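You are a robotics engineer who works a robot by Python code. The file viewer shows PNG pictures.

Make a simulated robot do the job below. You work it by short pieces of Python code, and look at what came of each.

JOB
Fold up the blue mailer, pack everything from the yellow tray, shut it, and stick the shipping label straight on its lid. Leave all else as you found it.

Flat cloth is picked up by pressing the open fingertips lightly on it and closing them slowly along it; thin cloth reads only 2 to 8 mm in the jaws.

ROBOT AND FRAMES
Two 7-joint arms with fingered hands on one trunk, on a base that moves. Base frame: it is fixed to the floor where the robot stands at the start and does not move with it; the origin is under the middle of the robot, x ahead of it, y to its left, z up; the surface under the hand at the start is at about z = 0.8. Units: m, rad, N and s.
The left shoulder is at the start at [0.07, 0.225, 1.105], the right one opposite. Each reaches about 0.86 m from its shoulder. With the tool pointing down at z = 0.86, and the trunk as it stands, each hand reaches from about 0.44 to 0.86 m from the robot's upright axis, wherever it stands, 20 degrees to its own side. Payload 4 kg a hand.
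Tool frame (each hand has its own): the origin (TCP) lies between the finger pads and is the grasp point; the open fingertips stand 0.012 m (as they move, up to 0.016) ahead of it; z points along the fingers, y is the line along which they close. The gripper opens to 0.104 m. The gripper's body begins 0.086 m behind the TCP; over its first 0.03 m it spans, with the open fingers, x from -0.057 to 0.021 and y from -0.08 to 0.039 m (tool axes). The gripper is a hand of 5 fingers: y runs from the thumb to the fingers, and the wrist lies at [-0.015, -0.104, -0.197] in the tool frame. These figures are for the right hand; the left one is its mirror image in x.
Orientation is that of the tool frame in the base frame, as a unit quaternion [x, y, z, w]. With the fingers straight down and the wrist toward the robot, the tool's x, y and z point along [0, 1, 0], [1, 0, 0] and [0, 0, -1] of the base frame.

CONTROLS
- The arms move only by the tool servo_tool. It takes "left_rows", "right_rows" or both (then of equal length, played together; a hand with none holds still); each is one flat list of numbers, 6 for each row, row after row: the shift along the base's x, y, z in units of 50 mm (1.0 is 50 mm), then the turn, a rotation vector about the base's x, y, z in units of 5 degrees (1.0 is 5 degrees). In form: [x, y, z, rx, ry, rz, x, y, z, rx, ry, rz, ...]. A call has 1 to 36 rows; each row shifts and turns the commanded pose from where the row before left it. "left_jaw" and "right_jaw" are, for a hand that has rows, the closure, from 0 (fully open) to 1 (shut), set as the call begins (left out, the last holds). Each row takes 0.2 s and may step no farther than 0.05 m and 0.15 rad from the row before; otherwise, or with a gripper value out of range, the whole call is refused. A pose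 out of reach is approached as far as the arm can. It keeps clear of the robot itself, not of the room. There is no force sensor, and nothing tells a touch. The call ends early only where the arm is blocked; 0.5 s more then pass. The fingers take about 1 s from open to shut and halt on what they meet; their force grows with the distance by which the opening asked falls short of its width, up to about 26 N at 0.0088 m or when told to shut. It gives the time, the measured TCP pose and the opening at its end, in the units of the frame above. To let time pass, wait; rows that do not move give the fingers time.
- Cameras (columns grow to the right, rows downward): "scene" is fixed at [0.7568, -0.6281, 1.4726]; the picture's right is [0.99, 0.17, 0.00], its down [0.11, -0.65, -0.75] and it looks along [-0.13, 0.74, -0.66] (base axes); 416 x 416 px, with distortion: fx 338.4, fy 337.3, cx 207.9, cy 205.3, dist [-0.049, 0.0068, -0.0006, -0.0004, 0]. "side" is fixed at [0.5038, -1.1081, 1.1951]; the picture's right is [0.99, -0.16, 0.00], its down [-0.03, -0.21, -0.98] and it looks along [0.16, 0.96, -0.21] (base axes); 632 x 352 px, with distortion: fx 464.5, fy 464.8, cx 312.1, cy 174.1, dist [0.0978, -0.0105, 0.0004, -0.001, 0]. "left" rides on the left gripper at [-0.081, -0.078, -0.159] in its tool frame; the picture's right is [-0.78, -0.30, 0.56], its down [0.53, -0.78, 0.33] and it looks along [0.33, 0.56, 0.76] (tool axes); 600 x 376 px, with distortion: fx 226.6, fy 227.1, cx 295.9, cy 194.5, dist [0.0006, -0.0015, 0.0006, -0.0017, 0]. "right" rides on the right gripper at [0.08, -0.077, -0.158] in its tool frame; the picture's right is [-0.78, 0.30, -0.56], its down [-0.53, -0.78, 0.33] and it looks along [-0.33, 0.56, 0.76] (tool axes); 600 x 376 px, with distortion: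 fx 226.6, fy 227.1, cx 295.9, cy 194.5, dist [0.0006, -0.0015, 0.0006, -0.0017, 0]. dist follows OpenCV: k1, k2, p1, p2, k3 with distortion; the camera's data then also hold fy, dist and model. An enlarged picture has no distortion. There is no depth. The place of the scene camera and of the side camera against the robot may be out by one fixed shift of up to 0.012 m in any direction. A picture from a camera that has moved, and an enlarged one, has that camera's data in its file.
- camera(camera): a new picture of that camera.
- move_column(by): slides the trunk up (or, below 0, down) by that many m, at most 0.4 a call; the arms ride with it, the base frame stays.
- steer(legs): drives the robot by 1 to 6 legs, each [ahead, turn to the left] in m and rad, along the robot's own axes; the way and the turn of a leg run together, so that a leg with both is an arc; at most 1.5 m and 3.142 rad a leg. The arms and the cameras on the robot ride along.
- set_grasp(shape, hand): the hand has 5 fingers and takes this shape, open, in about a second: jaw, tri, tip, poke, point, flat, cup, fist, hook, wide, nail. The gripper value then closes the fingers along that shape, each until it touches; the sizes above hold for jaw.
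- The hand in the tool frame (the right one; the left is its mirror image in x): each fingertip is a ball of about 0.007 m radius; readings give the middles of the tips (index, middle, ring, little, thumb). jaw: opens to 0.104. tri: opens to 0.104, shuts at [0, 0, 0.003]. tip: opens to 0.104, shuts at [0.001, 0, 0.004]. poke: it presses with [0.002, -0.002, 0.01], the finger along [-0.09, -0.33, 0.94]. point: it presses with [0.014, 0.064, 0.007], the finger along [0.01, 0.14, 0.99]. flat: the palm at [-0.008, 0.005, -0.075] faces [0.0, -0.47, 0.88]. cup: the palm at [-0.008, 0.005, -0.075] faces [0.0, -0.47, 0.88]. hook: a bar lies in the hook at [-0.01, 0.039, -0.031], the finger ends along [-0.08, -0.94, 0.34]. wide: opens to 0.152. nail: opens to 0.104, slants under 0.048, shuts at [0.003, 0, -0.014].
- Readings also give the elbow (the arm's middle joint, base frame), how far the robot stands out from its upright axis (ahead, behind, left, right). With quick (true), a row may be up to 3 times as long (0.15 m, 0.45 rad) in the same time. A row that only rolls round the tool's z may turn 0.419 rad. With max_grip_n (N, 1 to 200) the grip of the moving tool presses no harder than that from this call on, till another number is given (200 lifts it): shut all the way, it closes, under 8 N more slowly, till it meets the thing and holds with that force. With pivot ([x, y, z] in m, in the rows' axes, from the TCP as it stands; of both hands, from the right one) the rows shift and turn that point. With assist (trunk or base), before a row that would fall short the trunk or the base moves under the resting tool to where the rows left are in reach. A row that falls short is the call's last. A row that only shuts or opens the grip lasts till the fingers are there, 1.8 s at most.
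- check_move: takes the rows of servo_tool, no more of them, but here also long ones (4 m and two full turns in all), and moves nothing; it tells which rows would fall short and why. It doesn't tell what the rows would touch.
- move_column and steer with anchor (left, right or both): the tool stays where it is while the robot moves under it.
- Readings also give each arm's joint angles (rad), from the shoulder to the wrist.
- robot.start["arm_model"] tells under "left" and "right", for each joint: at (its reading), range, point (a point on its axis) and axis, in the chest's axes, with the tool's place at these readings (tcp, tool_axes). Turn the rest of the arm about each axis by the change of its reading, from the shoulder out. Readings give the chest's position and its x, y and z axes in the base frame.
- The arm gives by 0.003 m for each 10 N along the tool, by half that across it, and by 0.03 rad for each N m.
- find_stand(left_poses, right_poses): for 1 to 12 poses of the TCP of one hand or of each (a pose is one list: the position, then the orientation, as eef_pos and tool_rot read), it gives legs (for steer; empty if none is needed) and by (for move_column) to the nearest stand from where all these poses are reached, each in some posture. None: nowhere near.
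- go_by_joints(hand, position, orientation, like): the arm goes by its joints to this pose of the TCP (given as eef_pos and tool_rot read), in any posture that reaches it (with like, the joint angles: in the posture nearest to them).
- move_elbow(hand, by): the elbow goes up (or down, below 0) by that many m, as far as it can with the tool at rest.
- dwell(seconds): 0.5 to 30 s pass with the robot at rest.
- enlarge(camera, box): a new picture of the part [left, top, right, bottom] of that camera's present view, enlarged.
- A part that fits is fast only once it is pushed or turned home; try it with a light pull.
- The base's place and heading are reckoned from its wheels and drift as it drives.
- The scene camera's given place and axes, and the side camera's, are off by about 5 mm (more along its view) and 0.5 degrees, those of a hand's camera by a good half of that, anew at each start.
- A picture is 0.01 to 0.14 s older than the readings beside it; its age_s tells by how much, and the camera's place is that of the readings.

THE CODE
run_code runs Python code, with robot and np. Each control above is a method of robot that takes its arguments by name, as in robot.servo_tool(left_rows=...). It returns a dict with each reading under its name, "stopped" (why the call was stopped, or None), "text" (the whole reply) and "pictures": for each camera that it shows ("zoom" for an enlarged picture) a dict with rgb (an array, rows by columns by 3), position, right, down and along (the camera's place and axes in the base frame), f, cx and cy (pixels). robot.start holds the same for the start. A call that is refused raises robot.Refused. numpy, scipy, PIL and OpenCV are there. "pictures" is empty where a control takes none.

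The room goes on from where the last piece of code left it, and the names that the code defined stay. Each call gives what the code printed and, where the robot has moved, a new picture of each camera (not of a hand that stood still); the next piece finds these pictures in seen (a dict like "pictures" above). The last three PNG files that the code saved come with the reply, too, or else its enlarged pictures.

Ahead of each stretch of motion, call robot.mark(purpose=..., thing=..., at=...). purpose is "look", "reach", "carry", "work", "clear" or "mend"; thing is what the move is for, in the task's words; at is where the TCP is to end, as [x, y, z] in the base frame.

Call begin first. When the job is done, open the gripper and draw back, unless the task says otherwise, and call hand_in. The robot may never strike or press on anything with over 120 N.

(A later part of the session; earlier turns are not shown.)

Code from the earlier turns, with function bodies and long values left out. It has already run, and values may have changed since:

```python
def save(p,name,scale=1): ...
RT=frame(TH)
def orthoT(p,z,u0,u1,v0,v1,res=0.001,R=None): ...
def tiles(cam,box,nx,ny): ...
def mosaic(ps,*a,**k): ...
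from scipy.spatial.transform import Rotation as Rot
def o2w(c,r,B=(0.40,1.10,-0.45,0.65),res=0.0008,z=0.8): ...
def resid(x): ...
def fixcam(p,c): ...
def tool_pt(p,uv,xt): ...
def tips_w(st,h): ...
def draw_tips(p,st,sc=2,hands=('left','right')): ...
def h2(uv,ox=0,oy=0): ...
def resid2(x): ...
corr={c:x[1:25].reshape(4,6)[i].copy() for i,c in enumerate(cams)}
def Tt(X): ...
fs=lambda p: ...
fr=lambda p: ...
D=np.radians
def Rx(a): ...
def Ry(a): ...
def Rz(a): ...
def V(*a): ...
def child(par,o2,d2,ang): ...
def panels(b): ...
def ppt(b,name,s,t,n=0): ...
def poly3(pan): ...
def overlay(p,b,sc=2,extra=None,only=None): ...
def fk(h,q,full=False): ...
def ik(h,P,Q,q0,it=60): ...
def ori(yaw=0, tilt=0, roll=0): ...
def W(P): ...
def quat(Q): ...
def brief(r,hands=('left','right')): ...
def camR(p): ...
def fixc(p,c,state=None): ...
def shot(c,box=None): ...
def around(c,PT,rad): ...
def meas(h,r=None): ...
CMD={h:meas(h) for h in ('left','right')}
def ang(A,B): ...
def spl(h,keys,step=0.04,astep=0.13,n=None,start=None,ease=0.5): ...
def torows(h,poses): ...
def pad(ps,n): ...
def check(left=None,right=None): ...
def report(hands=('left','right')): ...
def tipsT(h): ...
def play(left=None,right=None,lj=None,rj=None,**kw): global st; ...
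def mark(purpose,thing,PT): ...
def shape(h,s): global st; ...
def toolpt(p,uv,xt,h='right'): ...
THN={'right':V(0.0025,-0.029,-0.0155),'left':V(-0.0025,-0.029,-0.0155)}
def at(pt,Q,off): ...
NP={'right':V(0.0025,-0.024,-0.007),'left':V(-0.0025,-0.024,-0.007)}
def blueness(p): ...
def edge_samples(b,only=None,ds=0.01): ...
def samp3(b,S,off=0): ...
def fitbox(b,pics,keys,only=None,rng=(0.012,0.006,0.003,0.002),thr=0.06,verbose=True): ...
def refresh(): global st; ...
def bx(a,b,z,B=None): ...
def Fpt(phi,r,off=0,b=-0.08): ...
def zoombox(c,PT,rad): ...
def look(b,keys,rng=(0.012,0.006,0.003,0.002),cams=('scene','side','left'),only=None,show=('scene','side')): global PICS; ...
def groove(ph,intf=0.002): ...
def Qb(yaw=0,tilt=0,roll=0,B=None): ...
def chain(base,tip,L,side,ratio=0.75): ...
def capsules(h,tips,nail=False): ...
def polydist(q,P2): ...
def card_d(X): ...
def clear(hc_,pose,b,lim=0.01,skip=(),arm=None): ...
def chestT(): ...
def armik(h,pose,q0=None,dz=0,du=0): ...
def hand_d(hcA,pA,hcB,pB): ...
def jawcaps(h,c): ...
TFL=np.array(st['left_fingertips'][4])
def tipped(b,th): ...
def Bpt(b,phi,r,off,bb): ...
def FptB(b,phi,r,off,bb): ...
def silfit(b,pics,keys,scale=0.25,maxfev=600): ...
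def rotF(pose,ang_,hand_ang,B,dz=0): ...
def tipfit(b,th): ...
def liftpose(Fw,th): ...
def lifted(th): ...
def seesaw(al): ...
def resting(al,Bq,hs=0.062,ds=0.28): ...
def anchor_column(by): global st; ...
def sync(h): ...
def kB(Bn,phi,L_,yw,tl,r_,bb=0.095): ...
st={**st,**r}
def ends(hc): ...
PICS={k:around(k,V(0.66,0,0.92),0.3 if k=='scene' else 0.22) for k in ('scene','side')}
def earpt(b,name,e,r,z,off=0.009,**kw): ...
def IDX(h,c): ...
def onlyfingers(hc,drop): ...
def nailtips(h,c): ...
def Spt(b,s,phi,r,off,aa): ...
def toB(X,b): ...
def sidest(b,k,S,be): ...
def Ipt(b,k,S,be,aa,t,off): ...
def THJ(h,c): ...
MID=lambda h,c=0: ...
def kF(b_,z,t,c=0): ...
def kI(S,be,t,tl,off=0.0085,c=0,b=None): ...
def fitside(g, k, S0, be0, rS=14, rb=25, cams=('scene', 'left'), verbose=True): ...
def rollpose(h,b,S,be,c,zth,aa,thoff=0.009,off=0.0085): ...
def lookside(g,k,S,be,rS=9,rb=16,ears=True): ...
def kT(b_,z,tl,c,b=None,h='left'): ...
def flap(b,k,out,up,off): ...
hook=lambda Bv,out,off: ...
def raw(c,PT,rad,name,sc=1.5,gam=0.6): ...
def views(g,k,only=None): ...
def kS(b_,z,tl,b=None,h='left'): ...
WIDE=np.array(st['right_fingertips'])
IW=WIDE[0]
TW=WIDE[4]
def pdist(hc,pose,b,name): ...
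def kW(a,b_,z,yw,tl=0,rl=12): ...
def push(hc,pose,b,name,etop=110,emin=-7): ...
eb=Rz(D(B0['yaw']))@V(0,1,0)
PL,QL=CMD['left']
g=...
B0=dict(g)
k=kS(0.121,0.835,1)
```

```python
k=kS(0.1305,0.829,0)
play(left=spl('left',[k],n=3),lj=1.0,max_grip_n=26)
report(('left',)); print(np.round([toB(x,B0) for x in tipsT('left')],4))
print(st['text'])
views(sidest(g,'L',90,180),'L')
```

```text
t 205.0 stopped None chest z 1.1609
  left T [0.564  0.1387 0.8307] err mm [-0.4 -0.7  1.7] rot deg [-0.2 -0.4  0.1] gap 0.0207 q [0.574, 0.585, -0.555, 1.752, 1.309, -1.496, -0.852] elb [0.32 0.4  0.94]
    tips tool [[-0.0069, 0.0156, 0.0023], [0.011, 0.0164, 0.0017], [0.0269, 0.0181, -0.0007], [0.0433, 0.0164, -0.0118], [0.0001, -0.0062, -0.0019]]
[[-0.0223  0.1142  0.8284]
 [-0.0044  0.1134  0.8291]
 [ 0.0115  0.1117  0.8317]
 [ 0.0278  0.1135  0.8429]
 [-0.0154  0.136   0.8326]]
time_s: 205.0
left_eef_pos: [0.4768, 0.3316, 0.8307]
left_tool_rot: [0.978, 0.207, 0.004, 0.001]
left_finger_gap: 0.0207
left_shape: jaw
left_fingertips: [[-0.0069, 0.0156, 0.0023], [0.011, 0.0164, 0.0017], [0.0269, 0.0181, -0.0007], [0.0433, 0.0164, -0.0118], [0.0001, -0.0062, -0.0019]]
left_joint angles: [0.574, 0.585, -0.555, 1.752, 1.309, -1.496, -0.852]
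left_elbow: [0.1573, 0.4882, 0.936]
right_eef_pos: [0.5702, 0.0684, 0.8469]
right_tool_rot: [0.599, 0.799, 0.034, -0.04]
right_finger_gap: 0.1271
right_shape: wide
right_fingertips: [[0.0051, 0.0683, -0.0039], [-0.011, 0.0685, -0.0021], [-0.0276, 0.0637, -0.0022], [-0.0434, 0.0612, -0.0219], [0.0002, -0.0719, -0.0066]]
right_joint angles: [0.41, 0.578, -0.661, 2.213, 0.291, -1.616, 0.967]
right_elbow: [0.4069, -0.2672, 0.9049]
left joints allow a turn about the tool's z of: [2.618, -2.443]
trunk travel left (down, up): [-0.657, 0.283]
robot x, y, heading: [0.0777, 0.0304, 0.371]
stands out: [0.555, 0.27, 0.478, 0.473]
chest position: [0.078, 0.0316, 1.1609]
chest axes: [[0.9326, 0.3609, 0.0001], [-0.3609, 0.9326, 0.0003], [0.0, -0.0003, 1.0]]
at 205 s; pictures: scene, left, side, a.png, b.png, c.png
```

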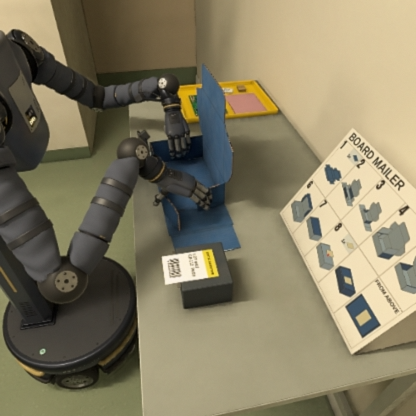

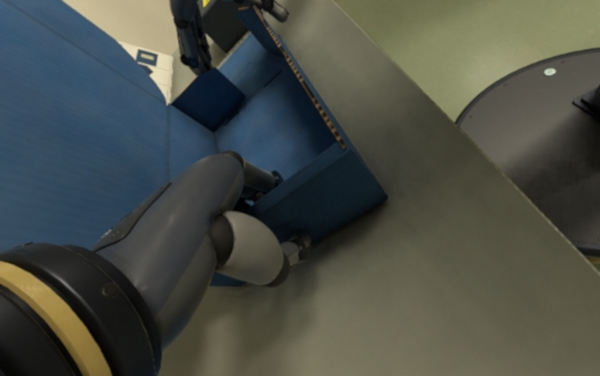

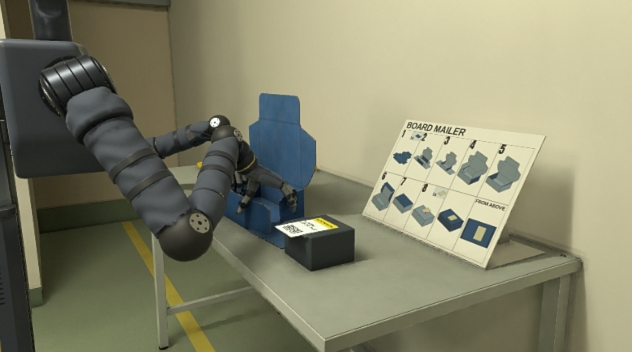

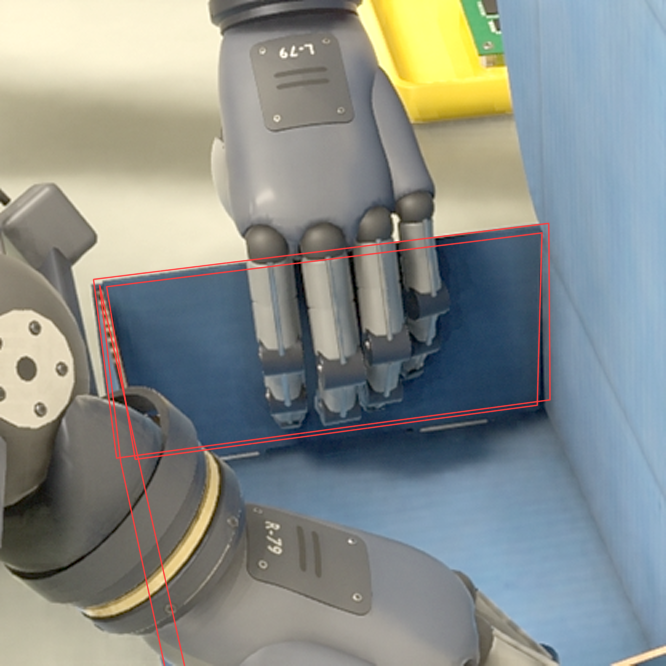

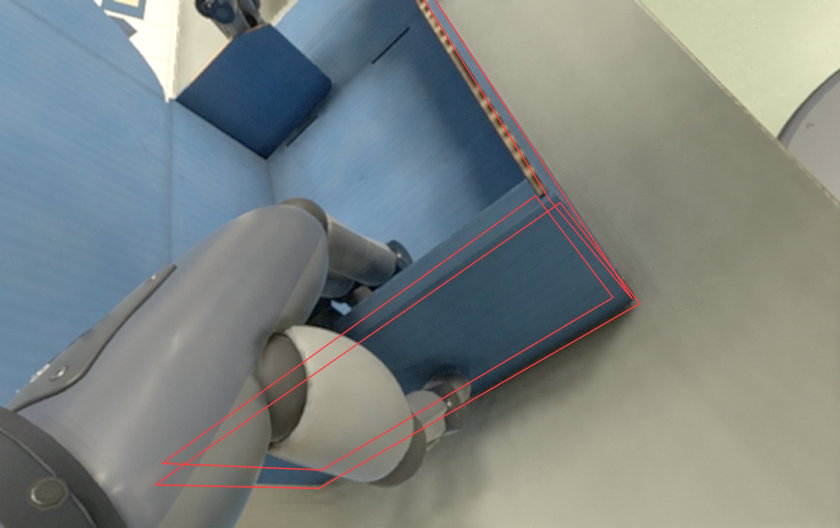

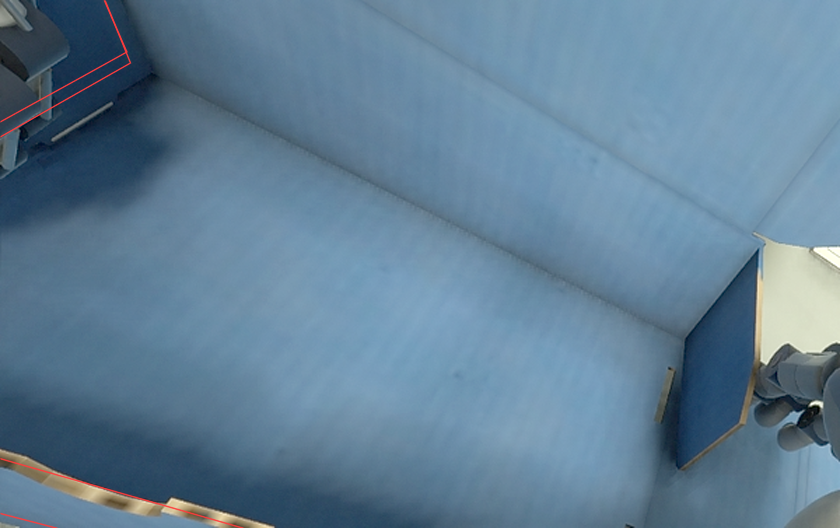

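```python
pr=raw('right',bx(0.05,0.115,0.815,g),0.045,'',gam=0.5); save(pr,'a.png',1.5)
ps=raw('scene',bx(0.0,0.12,0.82,g),0.10,'',gam=0.5); save(ps,'b.png',2)
pl=raw('left',bx(-0.07,0.13,0.86,g),0.05,'',gam=0.55); save(pl,'c.png',1.5)
g2=look(sidest(g,'L',95,180),['u','v','yaw','F','B','L'],cams=('scene','side','left','right'),show=(),rng=(0.005,0.003,0.002),only=('F','B','L','T','dR','dL','SR','bR','IR'))
```

```text
{'u': 0.5867, 'v': 0.0054, 'yaw': 3.3, 'F': 90.5, 'B': 92.1, 'L': -1.3} n 348 med |r| mm 0.58
at 205 s; pictures: a.png, b.png, c.png
```

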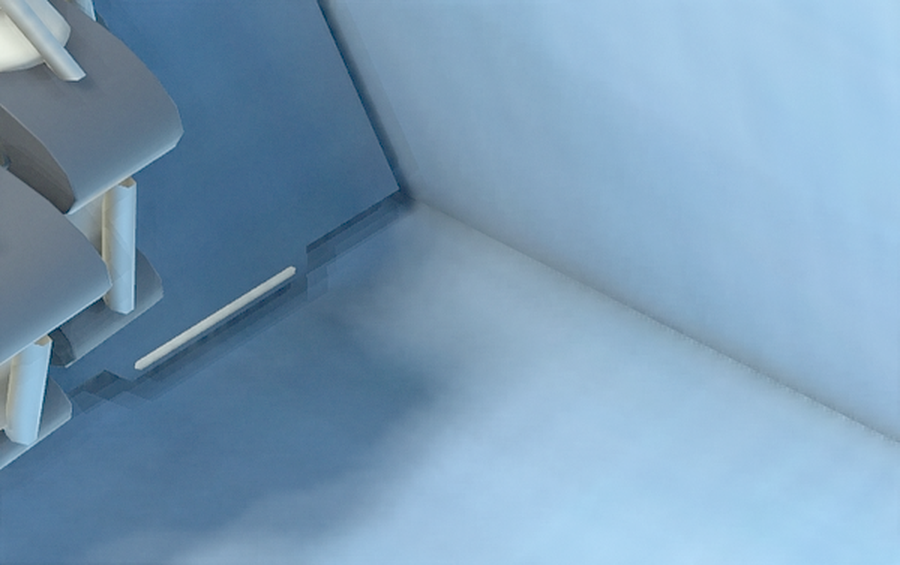

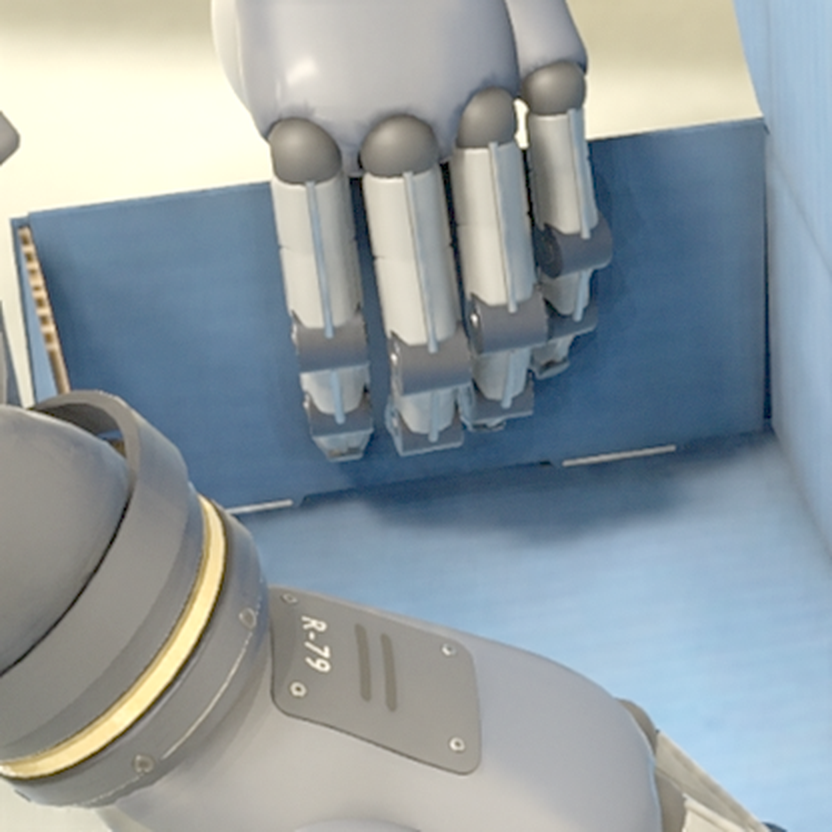

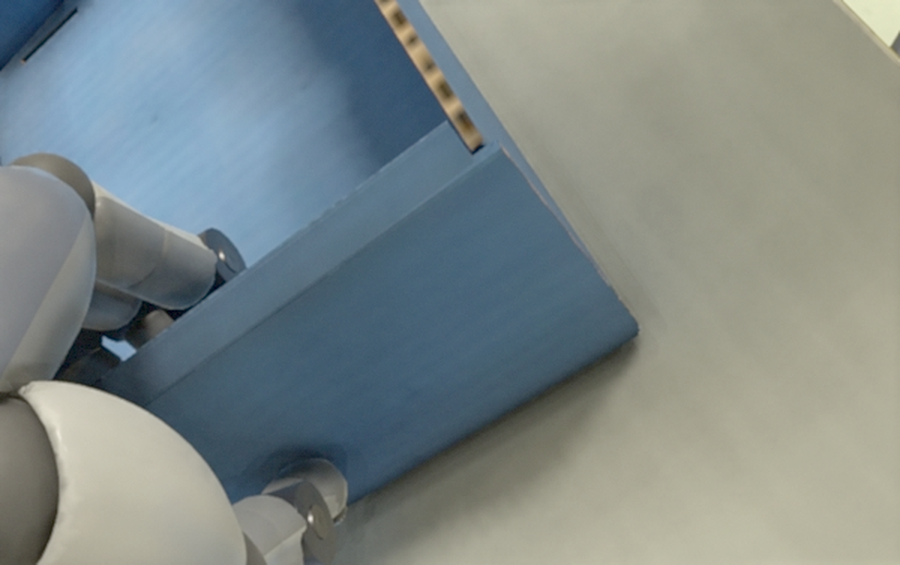

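```python
g=sidest(g2,'L',90,180); B0=dict(g)
hc=capsules('left',st['left_fingertips'])
P,Q=CMD['left']
for dz in (0,0.008,0.012,0.016):
    print(dz,clear(hc,(P-V(0,0,dz),Q),g,0.012,skip=('SL','IL','eFL','eBL')))
mark('work','left inner wall: tabs into their slots',P-V(0,0,0.010))
play(left=spl('left',[(P-V(0,0,0.010),Q)],n=3))
report(('left',)); print(np.round([toB(x,B0) for x in tipsT('left')],4))
print([k for k in st.keys()], st['text'][-300:])
pr=raw('right',bx(0.05,0.115,0.815,g),0.045,'',gam=0.5); save(pr,'a.png',1.5)
ps=raw('scene',bx(0.0,0.12,0.82,g),0.10,'',gam=0.5); save(ps,'b.png',2)
```

```text
0 ['bL/lit0 11']
0.008 ['floor/idx2 9', 'floor/mid2 9', 'bL/lit0 8', 'bL/palm 10', 'table/idx2 12']
0.012 ['floor/idx2 5', 'floor/mid2 5', 'bL/palm 6', 'bL/lit0 7', 'table/idx2 8', 'table/mid2 8']
0.016 ['floor/idx2 1', 'floor/mid2 1', 'bL/palm 2', 'bL/lit0 6', 'table/idx2 4', 'table/mid2 4']
t 206.1 stopped None chest z 1.1618
  left T [0.5642 0.1389 0.8288] err mm [-0.2 -0.5  9.8] rot deg [-0.2 -0.7  0.1] gap 0.0179 q [0.569, 0.585, -0.555, 1.747, 1.307, -1.487, -0.862] elb [0.32 0.4  0.94]
    tips tool [[-0.0052, 0.0125, 0.0022], [0.0101, 0.0142, 0.0019], [0.0283, 0.0131, -0.0014], [0.0429, 0.0146, -0.0112], [-0.0001, -0.0053, -0.0015]]
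[[-0.0201  0.1222  0.8266]
 [-0.0048  0.1204  0.8271]
 [ 0.0133  0.1213  0.8306]
 [ 0.0278  0.1198  0.8406]
 [-0.0149  0.1399  0.8303]]
['stopped', 'text', 'time_s', 'left_eef_pos', 'left_tool_rot', 'left_finger_gap', 'left_shape', 'left_fingertips', 'left_joint angles', 'left_elbow', 'right_eef_pos', 'right_tool_rot', 'right_finger_gap', 'right_shape', 'right_fingertips', 'right_joint angles', 'right_elbow', 'trunk travel left (down, up)', 'robot x, y, heading', 'stands out', 'chest position', 'chest axes', 'pictures', "left joints allow a turn about the tool's z of", "right joints allow a turn about the tool's z of", 'taken'] bout the tool's z of: [2.618, -2.443]
trunk travel left (down, up): [-0.657, 0.283]
robot x, y, heading: [0.0776, 0.0304, 0.371]
stands out: [0.558, 0.27, 0.478, 0.473]
chest position: [0.0773, 0.0299, 1.1618]
chest axes: [[0.9324, 0.3613, 0.0016], [-0.3613, 0.9324, 0.0001], [-0.0015, -0.0007, 1.0]]
Traceback (most recent call last):
  File "code104", line 6, in raw
    p=around(c,PT,rad); im=p['rgb'].astype(float); p['rgb']=np.clip((im/255)**gam*290,0,255).astype(np.uint8); return p
  File "code17", line 17, in around
    p=shot(c); X=W(PT); uv=proj(p,X); d=(X-p['position'])@p['along']; r=rad*p['f']/d; H,Wd=p['rgb'].shape[:2]
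  File "code17", line 14, in shot
    if box is None: return fixc(robot.camera(camera=c)['pictures'][c],c)
                           ~~~~^^^^^^^^^^^^^^^^^^^^^^^^^^^^^^^^^^^^^^^^^
  File "code17", line 9, in fixc
    R0=Rot.from_quat(state[c+'_tool_rot']).as_matrix(); q=dict(p); R=Rot.from_rotvec(R0@hc[c][1]).as_matrix()
                                                                                        ~~^^^
TypeError: tuple indices must be integers or slices, not str
at 206 s; pictures: scene, right, left, side
```

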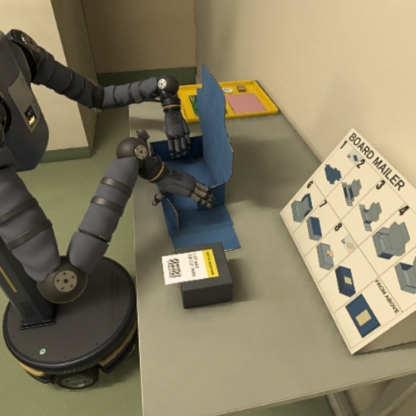

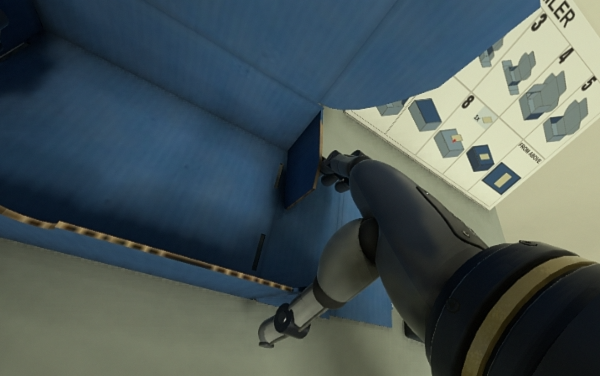

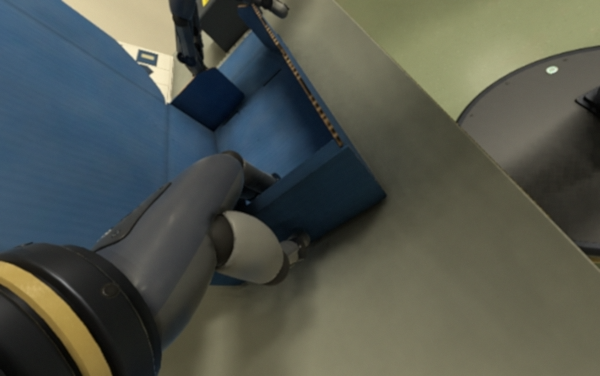

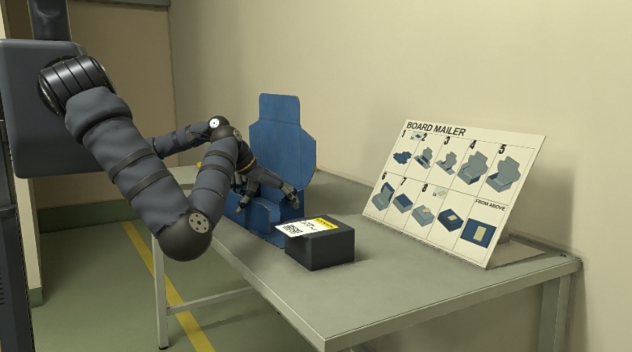

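```python
import linecache,re
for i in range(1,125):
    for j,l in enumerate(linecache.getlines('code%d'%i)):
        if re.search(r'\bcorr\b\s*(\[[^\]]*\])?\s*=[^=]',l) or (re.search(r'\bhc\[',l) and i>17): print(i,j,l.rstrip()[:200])
print(corr)
hc={}
for h in ('left','right'):
    R0=Rot.from_quat(robot.start[h+'_tool_rot']).as_matrix(); hc[h]=(R0.T@corr[h][:3],R0.T@corr[h][3:])
print(hc)
pr=raw('right',bx(0.05,0.115,0.815,g),0.045,'',gam=0.5); save(pr,'a.png',1.5)
ps=raw('scene',bx(0.0,0.12,0.82,g),0.10,'',gam=0.5); save(ps,'b.png',2)
pl=raw('left',bx(-0.07,0.13,0.86,g),0.05,'',gam=0.55); save(pl,'c.png',1.5)
print(repr(st['taken']))
```

```text
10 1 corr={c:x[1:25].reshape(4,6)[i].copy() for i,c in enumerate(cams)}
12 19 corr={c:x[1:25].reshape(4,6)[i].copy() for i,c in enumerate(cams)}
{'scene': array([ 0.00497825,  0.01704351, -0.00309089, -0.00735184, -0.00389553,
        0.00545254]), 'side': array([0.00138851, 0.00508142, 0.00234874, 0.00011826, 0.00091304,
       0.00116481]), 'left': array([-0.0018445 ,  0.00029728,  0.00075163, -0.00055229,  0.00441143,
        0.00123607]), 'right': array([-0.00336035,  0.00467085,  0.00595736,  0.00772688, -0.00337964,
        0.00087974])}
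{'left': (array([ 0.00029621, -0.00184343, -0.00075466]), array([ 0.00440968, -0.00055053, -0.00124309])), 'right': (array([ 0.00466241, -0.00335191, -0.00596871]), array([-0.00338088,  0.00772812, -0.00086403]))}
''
at 206 s; pictures: a.png, b.png, c.png
```

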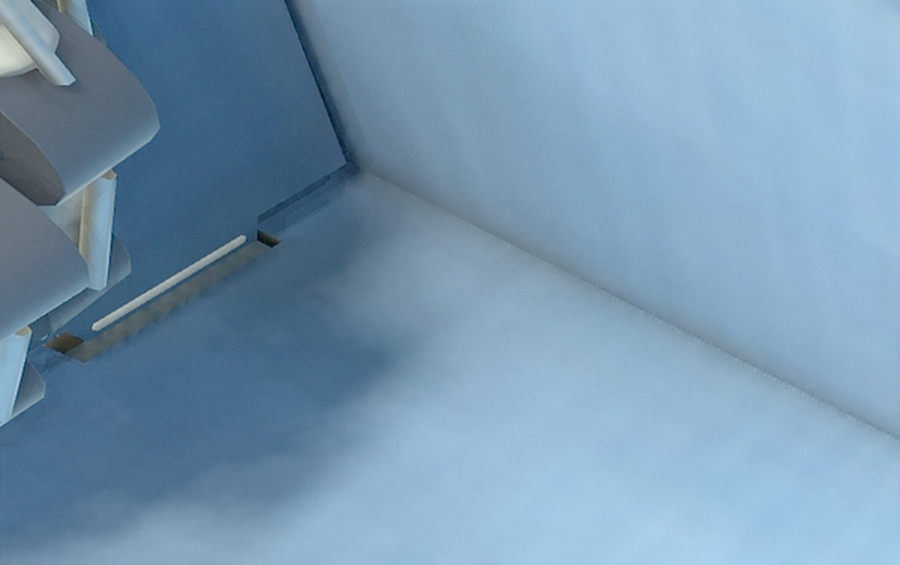

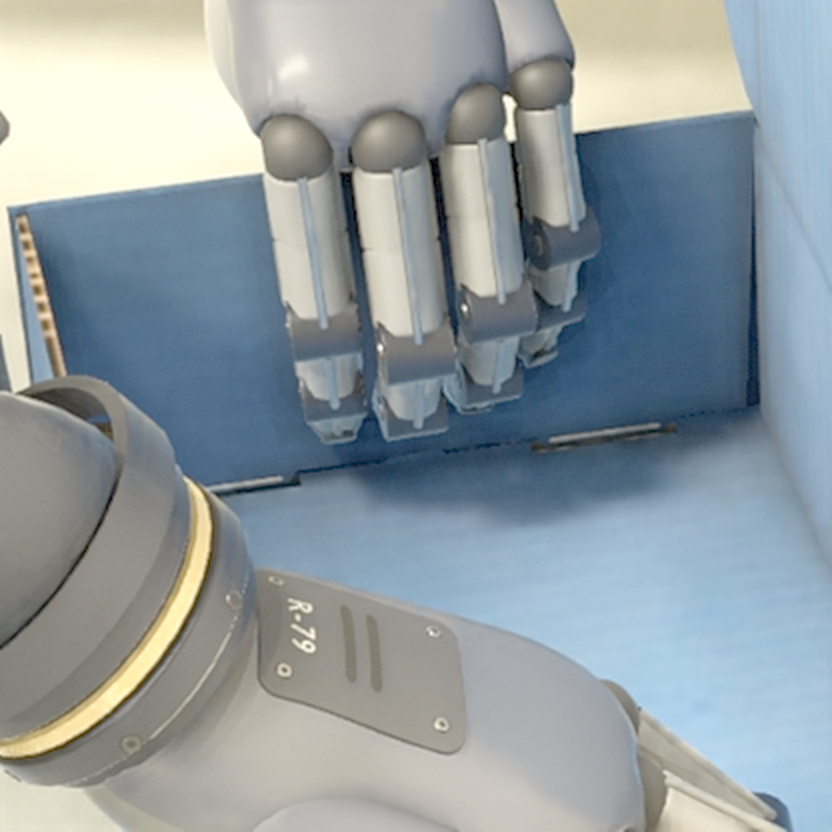

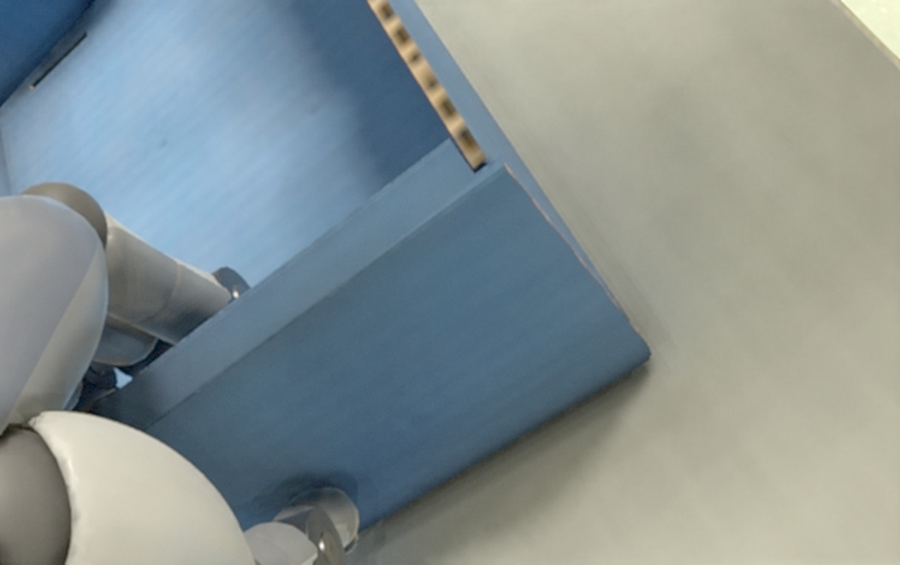

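```python
P,Q=CMD['left']; off=V(0,0.004,0); M=P+Q@off
k=at(V(M[0],M[1],0.8145),Qb(-90,9,0,B0),off)
cp=capsules('left',st['left_fingertips'])
print(clear(cp,(k[0]+V(0,0,0.005),k[1]),g,0.012,skip=('SL','eFL','eBL')))
mark('work','left inner wall: press its top down',k[0])
play(left=spl('left',[k],n=5),lj=1.0,max_grip_n=9)
report(('left',)); print(np.round([toB(x,B0) for x in tipsT('left')],4))
print(st['text'][:200], repr(st['taken']))
pr=raw('right',bx(0.05,0.115,0.815,g),0.045,'',gam=0.5); save(pr,'a.png',1.5)
ps=raw('scene',bx(0.0,0.12,0.84,g),0.10,'',gam=0.5); save(ps,'b.png',2)
pl=raw('left',bx(-0.03,0.13,0.87,g),0.06,'',gam=0.55); save(pl,'c.png',1.5)
```

```text
['floor/idx2 9', 'floor/mid2 9', 'bL/lit0 -3', 'bL/idx0 1', 'IL/lit2 -4', 'IL/idx2 -4', 'table/idx2 12']
t 207.6 stopped None chest z 1.161
  left T [0.5631 0.1375 0.8198] err mm [-1.3 -1.8  5.9] rot deg [ 0.4 -0.5 -0.4] gap 0.0142 q [0.492, 0.59, -0.482, 1.707, 1.415, -1.414, -0.979] elb [0.3  0.4  0.92]
    tips tool [[-0.0054, 0.0122, 0.0035], [0.0109, 0.0126, 0.0021], [0.0283, 0.0131, -0.0014], [0.043, 0.0147, -0.0123], [-0.0004, -0.0086, 0.0005]]
[[-0.0215  0.1207  0.8181]
 [-0.0052  0.1204  0.8197]
 [ 0.0122  0.1203  0.8234]
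 [ 0.0268  0.1203  0.8346]
 [-0.0163  0.1417  0.818 ]]
time_s: 207.6
left_eef_pos: [0.4764, 0.3302, 0.8198]
left_tool_rot: [0.976, 0.206, 0.02, 0.073]
left_finger_gap: 0.0142
left_shape: jaw
left_fingertips: [[-0.0054, 0.0122, 0.0035], [0.0109, 0.0126, 0. ''
at 208 s; pictures: scene, right, left, side, a.png, b.png, c.png
```

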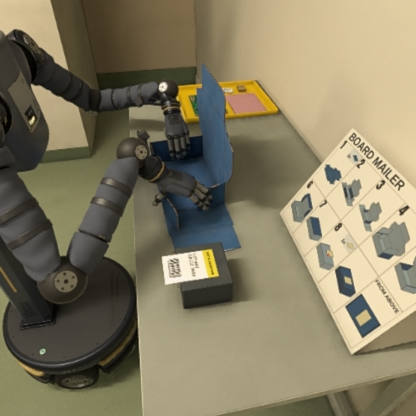

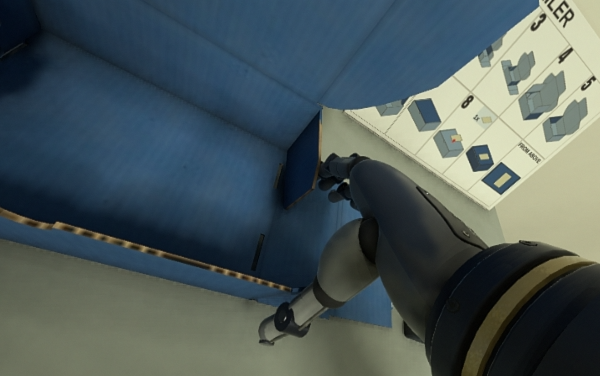

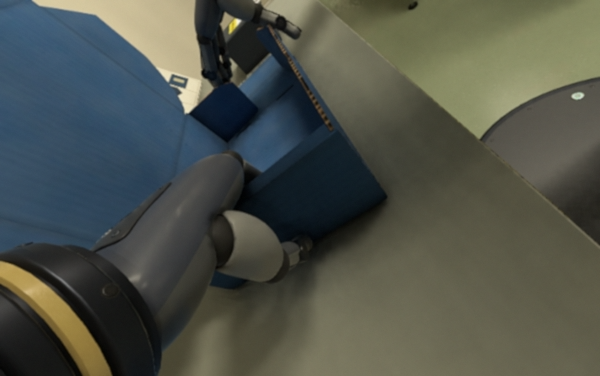

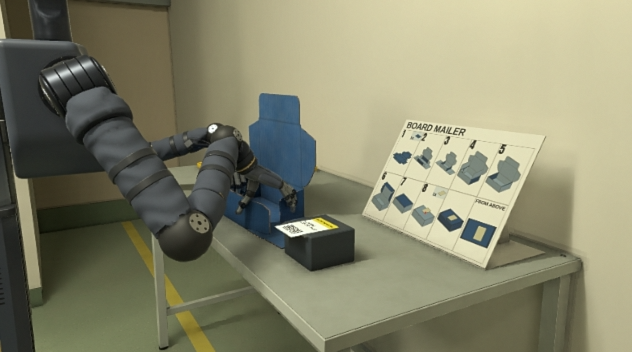

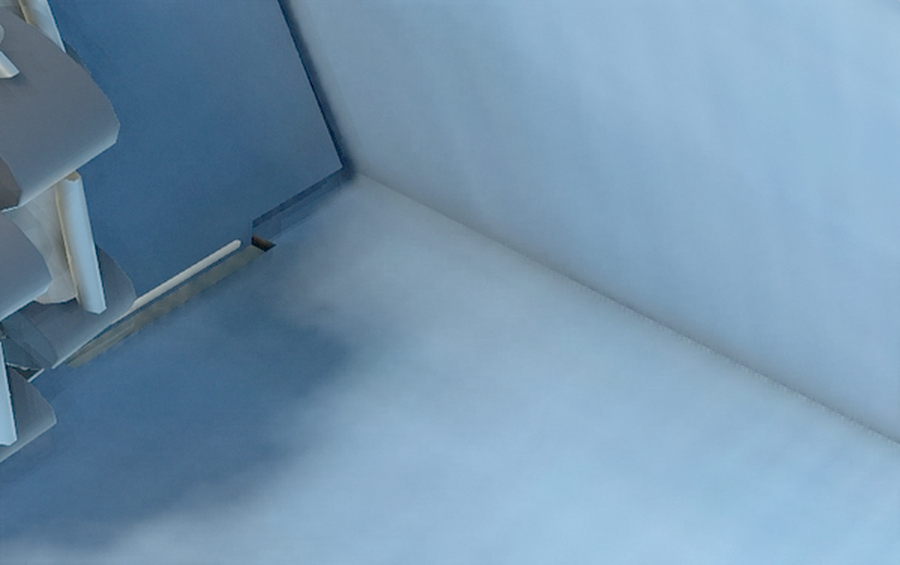

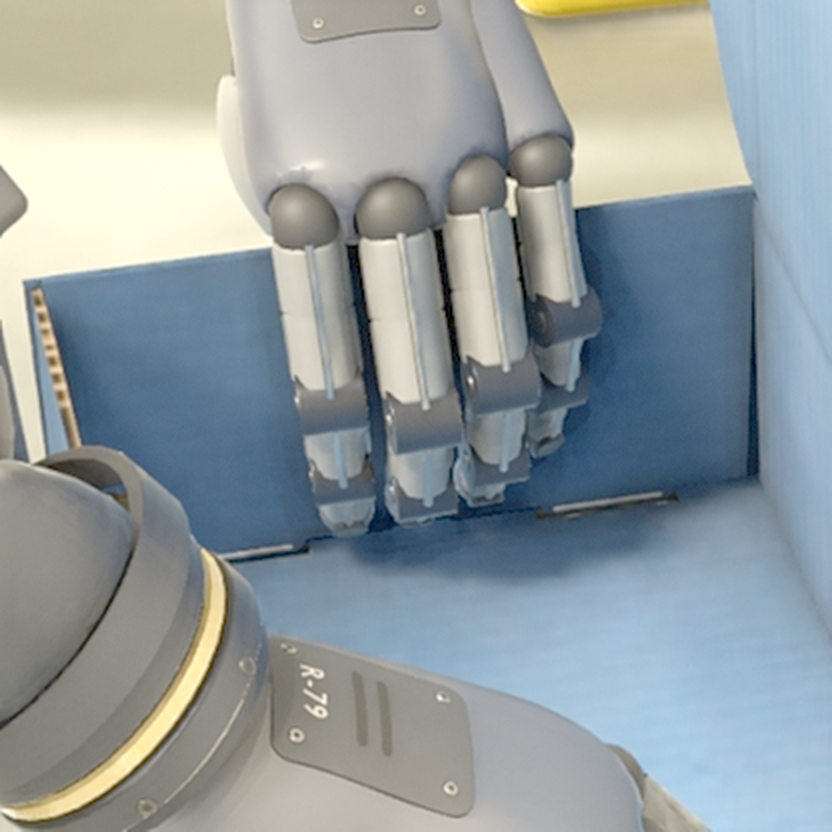

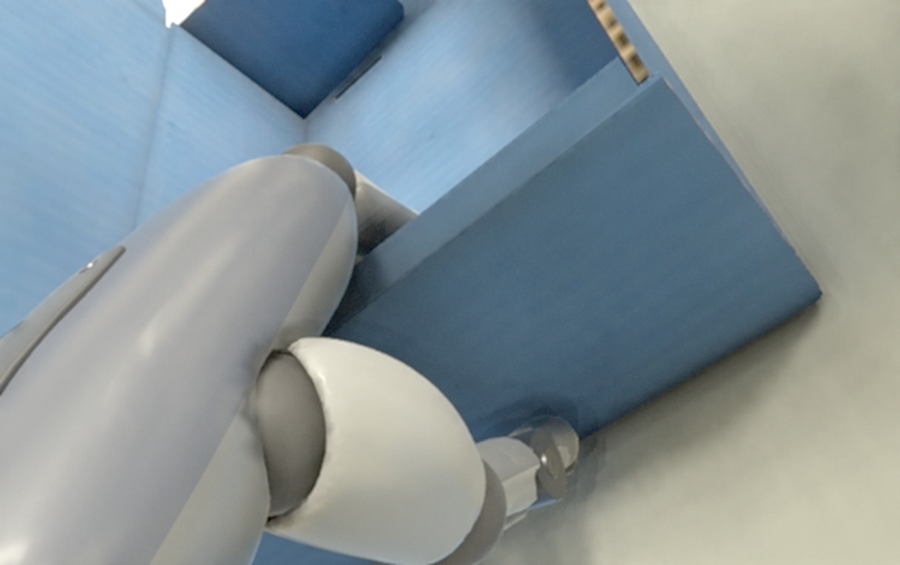

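```python
P,Q=CMD['left']
play(left=spl('left',[(P-V(0,0,0.007),Q)],n=3))
report(('left',)); print(np.round([toB(x,B0) for x in tipsT('left')],4))
print(st['text'][:60], repr(st['taken']), len(st['text'].split('\n')))
pr=raw('right',bx(0.05,0.115,0.815,g),0.045,'',gam=0.5); save(pr,'a.png',1.5)
ps=raw('scene',bx(0.0,0.12,0.84,g),0.10,'',gam=0.5); save(ps,'b.png',2)
pl=raw('left',bx(-0.03,0.13,0.87,g),0.06,'',gam=0.55); save(pl,'c.png',1.5)
```

```text
t 208.7 stopped None chest z 1.1609
  left T [0.5642 0.1369 0.8165] err mm [-0.1 -2.5  9.6] rot deg [ 0.5 -0.9 -0.5] gap 0.0137 q [0.487, 0.588, -0.485, 1.702, 1.408, -1.403, -0.993] elb [0.3  0.4  0.93]
    tips tool [[-0.0054, 0.0122, 0.0035], [0.0102, 0.0132, 0.003], [0.0276, 0.0138, -0.0001], [0.0419, 0.0128, -0.012], [0.0, -0.0093, 0.002]]
[[-0.0204  0.12    0.8148]
 [-0.0048  0.119   0.8156]
 [ 0.0125  0.1187  0.8191]
 [ 0.0267  0.1213  0.8309]
 [-0.0148  0.1415  0.8131]]
time_s: 208.7
left_eef_pos: [0.4777, 0.33, 0.8165]
left_tool '' 21
at 209 s; pictures: scene, left, side, a.png, b.png, c.png
```

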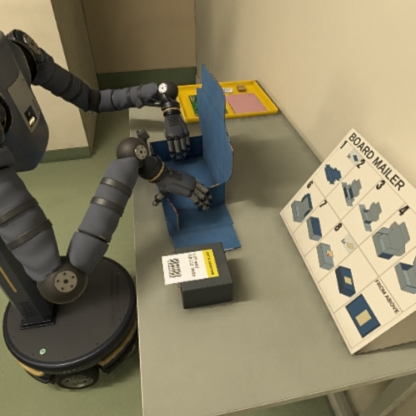

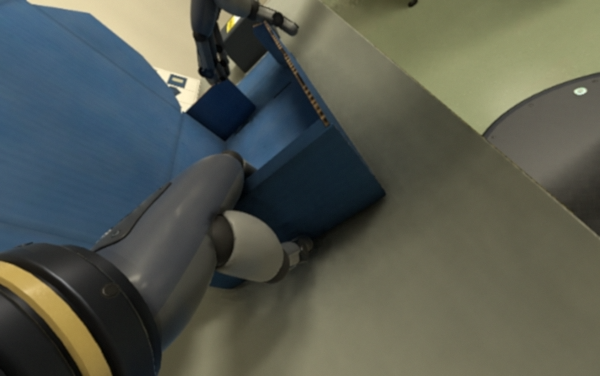

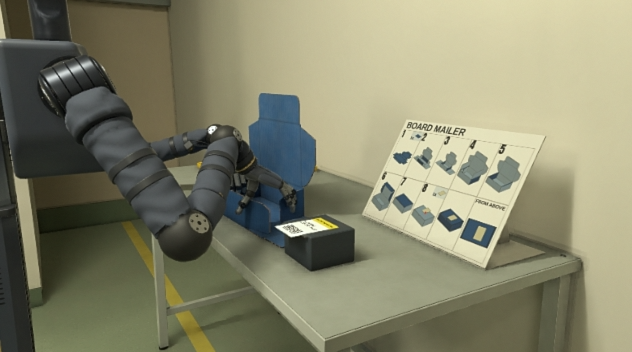

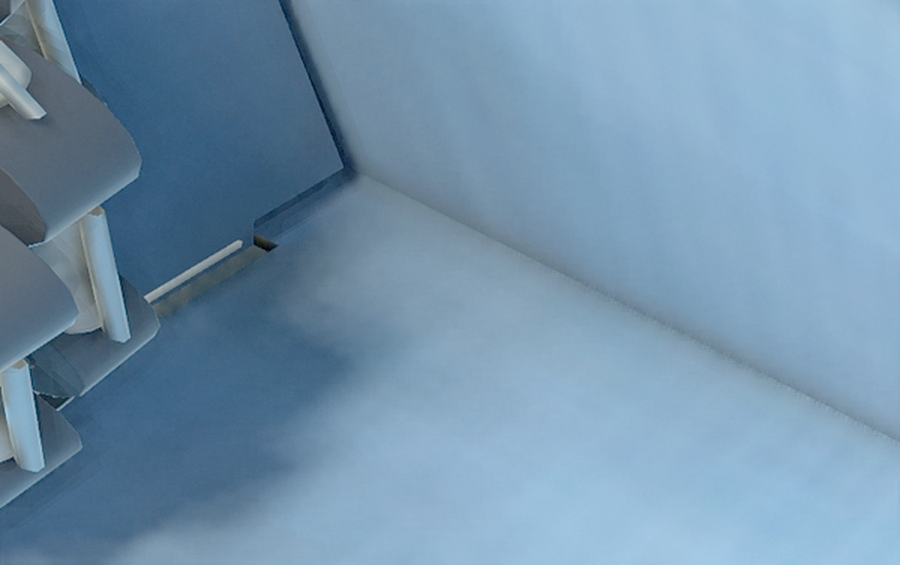

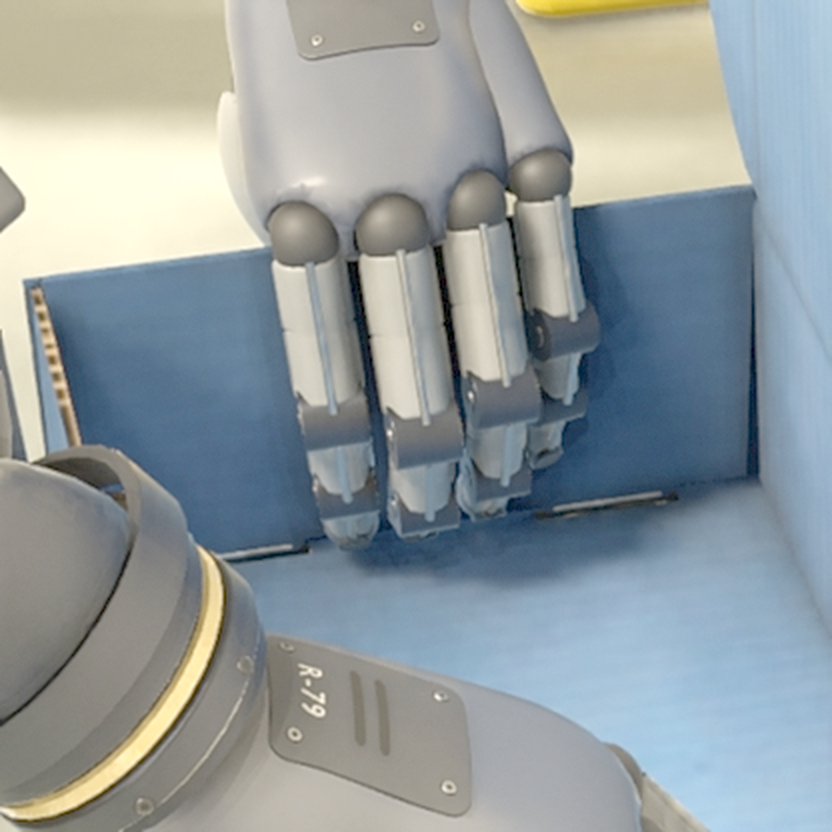

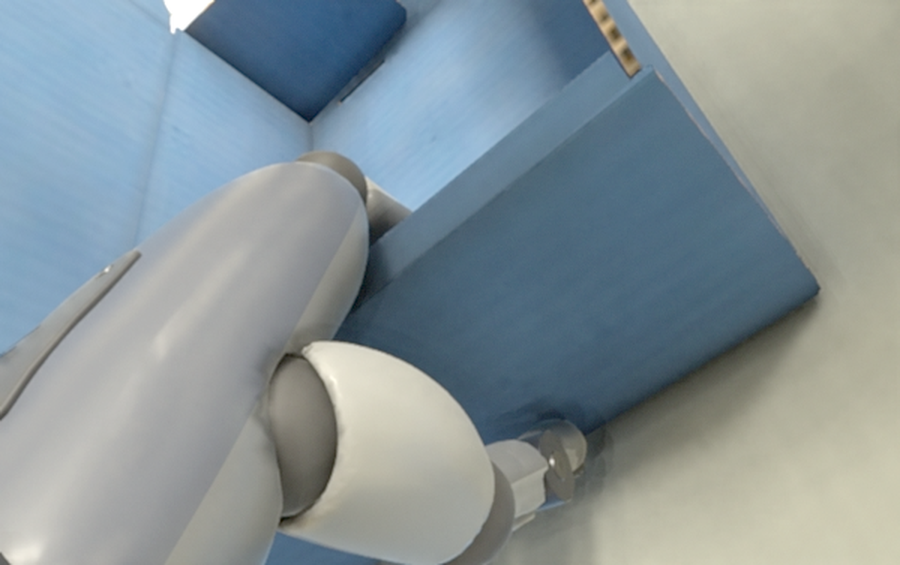

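```python
g=look(g,['u','v','yaw','F','B','L'],cams=('scene','side','left','right'),show=(),rng=(0.005,0.003,0.002),only=('F','B','L','T','dR','dL','SR','bR','IR'))
pr=raw('right',bx(0.068,0.125,0.805,g),0.022,'',gam=0.45); save(pr,'a.png',2.4)
print(pr['rgb'].shape,pr['f'],toB(Tt(pr['position']),g),Rz(-D(g['yaw']))@RT.T@pr['along'])
ps=raw('scene',bx(0.055,0.125,0.805,g),0.05,'',gam=0.5); save(ps,'b.png',2.2)
print(ps['rgb'].shape,ps['f'],toB(Tt(ps['position']),g))
pl=raw('left',bx(-0.085,0.13,0.885,g),0.02,'',gam=0.55); save(pl,'c.png',2)
print(toB(Tt(pl['position']),g))
```

```text
{'u': 0.5883, 'v': 0.0081, 'yaw': 3.3, 'F': 90.7, 'B': 93.2, 'L': -2.7} n 364 med |r| mm 0.60
(377, 600, 3) 1716.4 [-0.11300372 -0.06774018  1.0176    ] [ 0.52648428 -0.32157043 -0.78706471]
(416, 416, 3) 5000.3 [-0.14480628 -0.84469494  1.4695    ]
[-0.09650307  0.23350931  0.9607    ]
at 209 s; pictures: a.png, b.png, c.png
```

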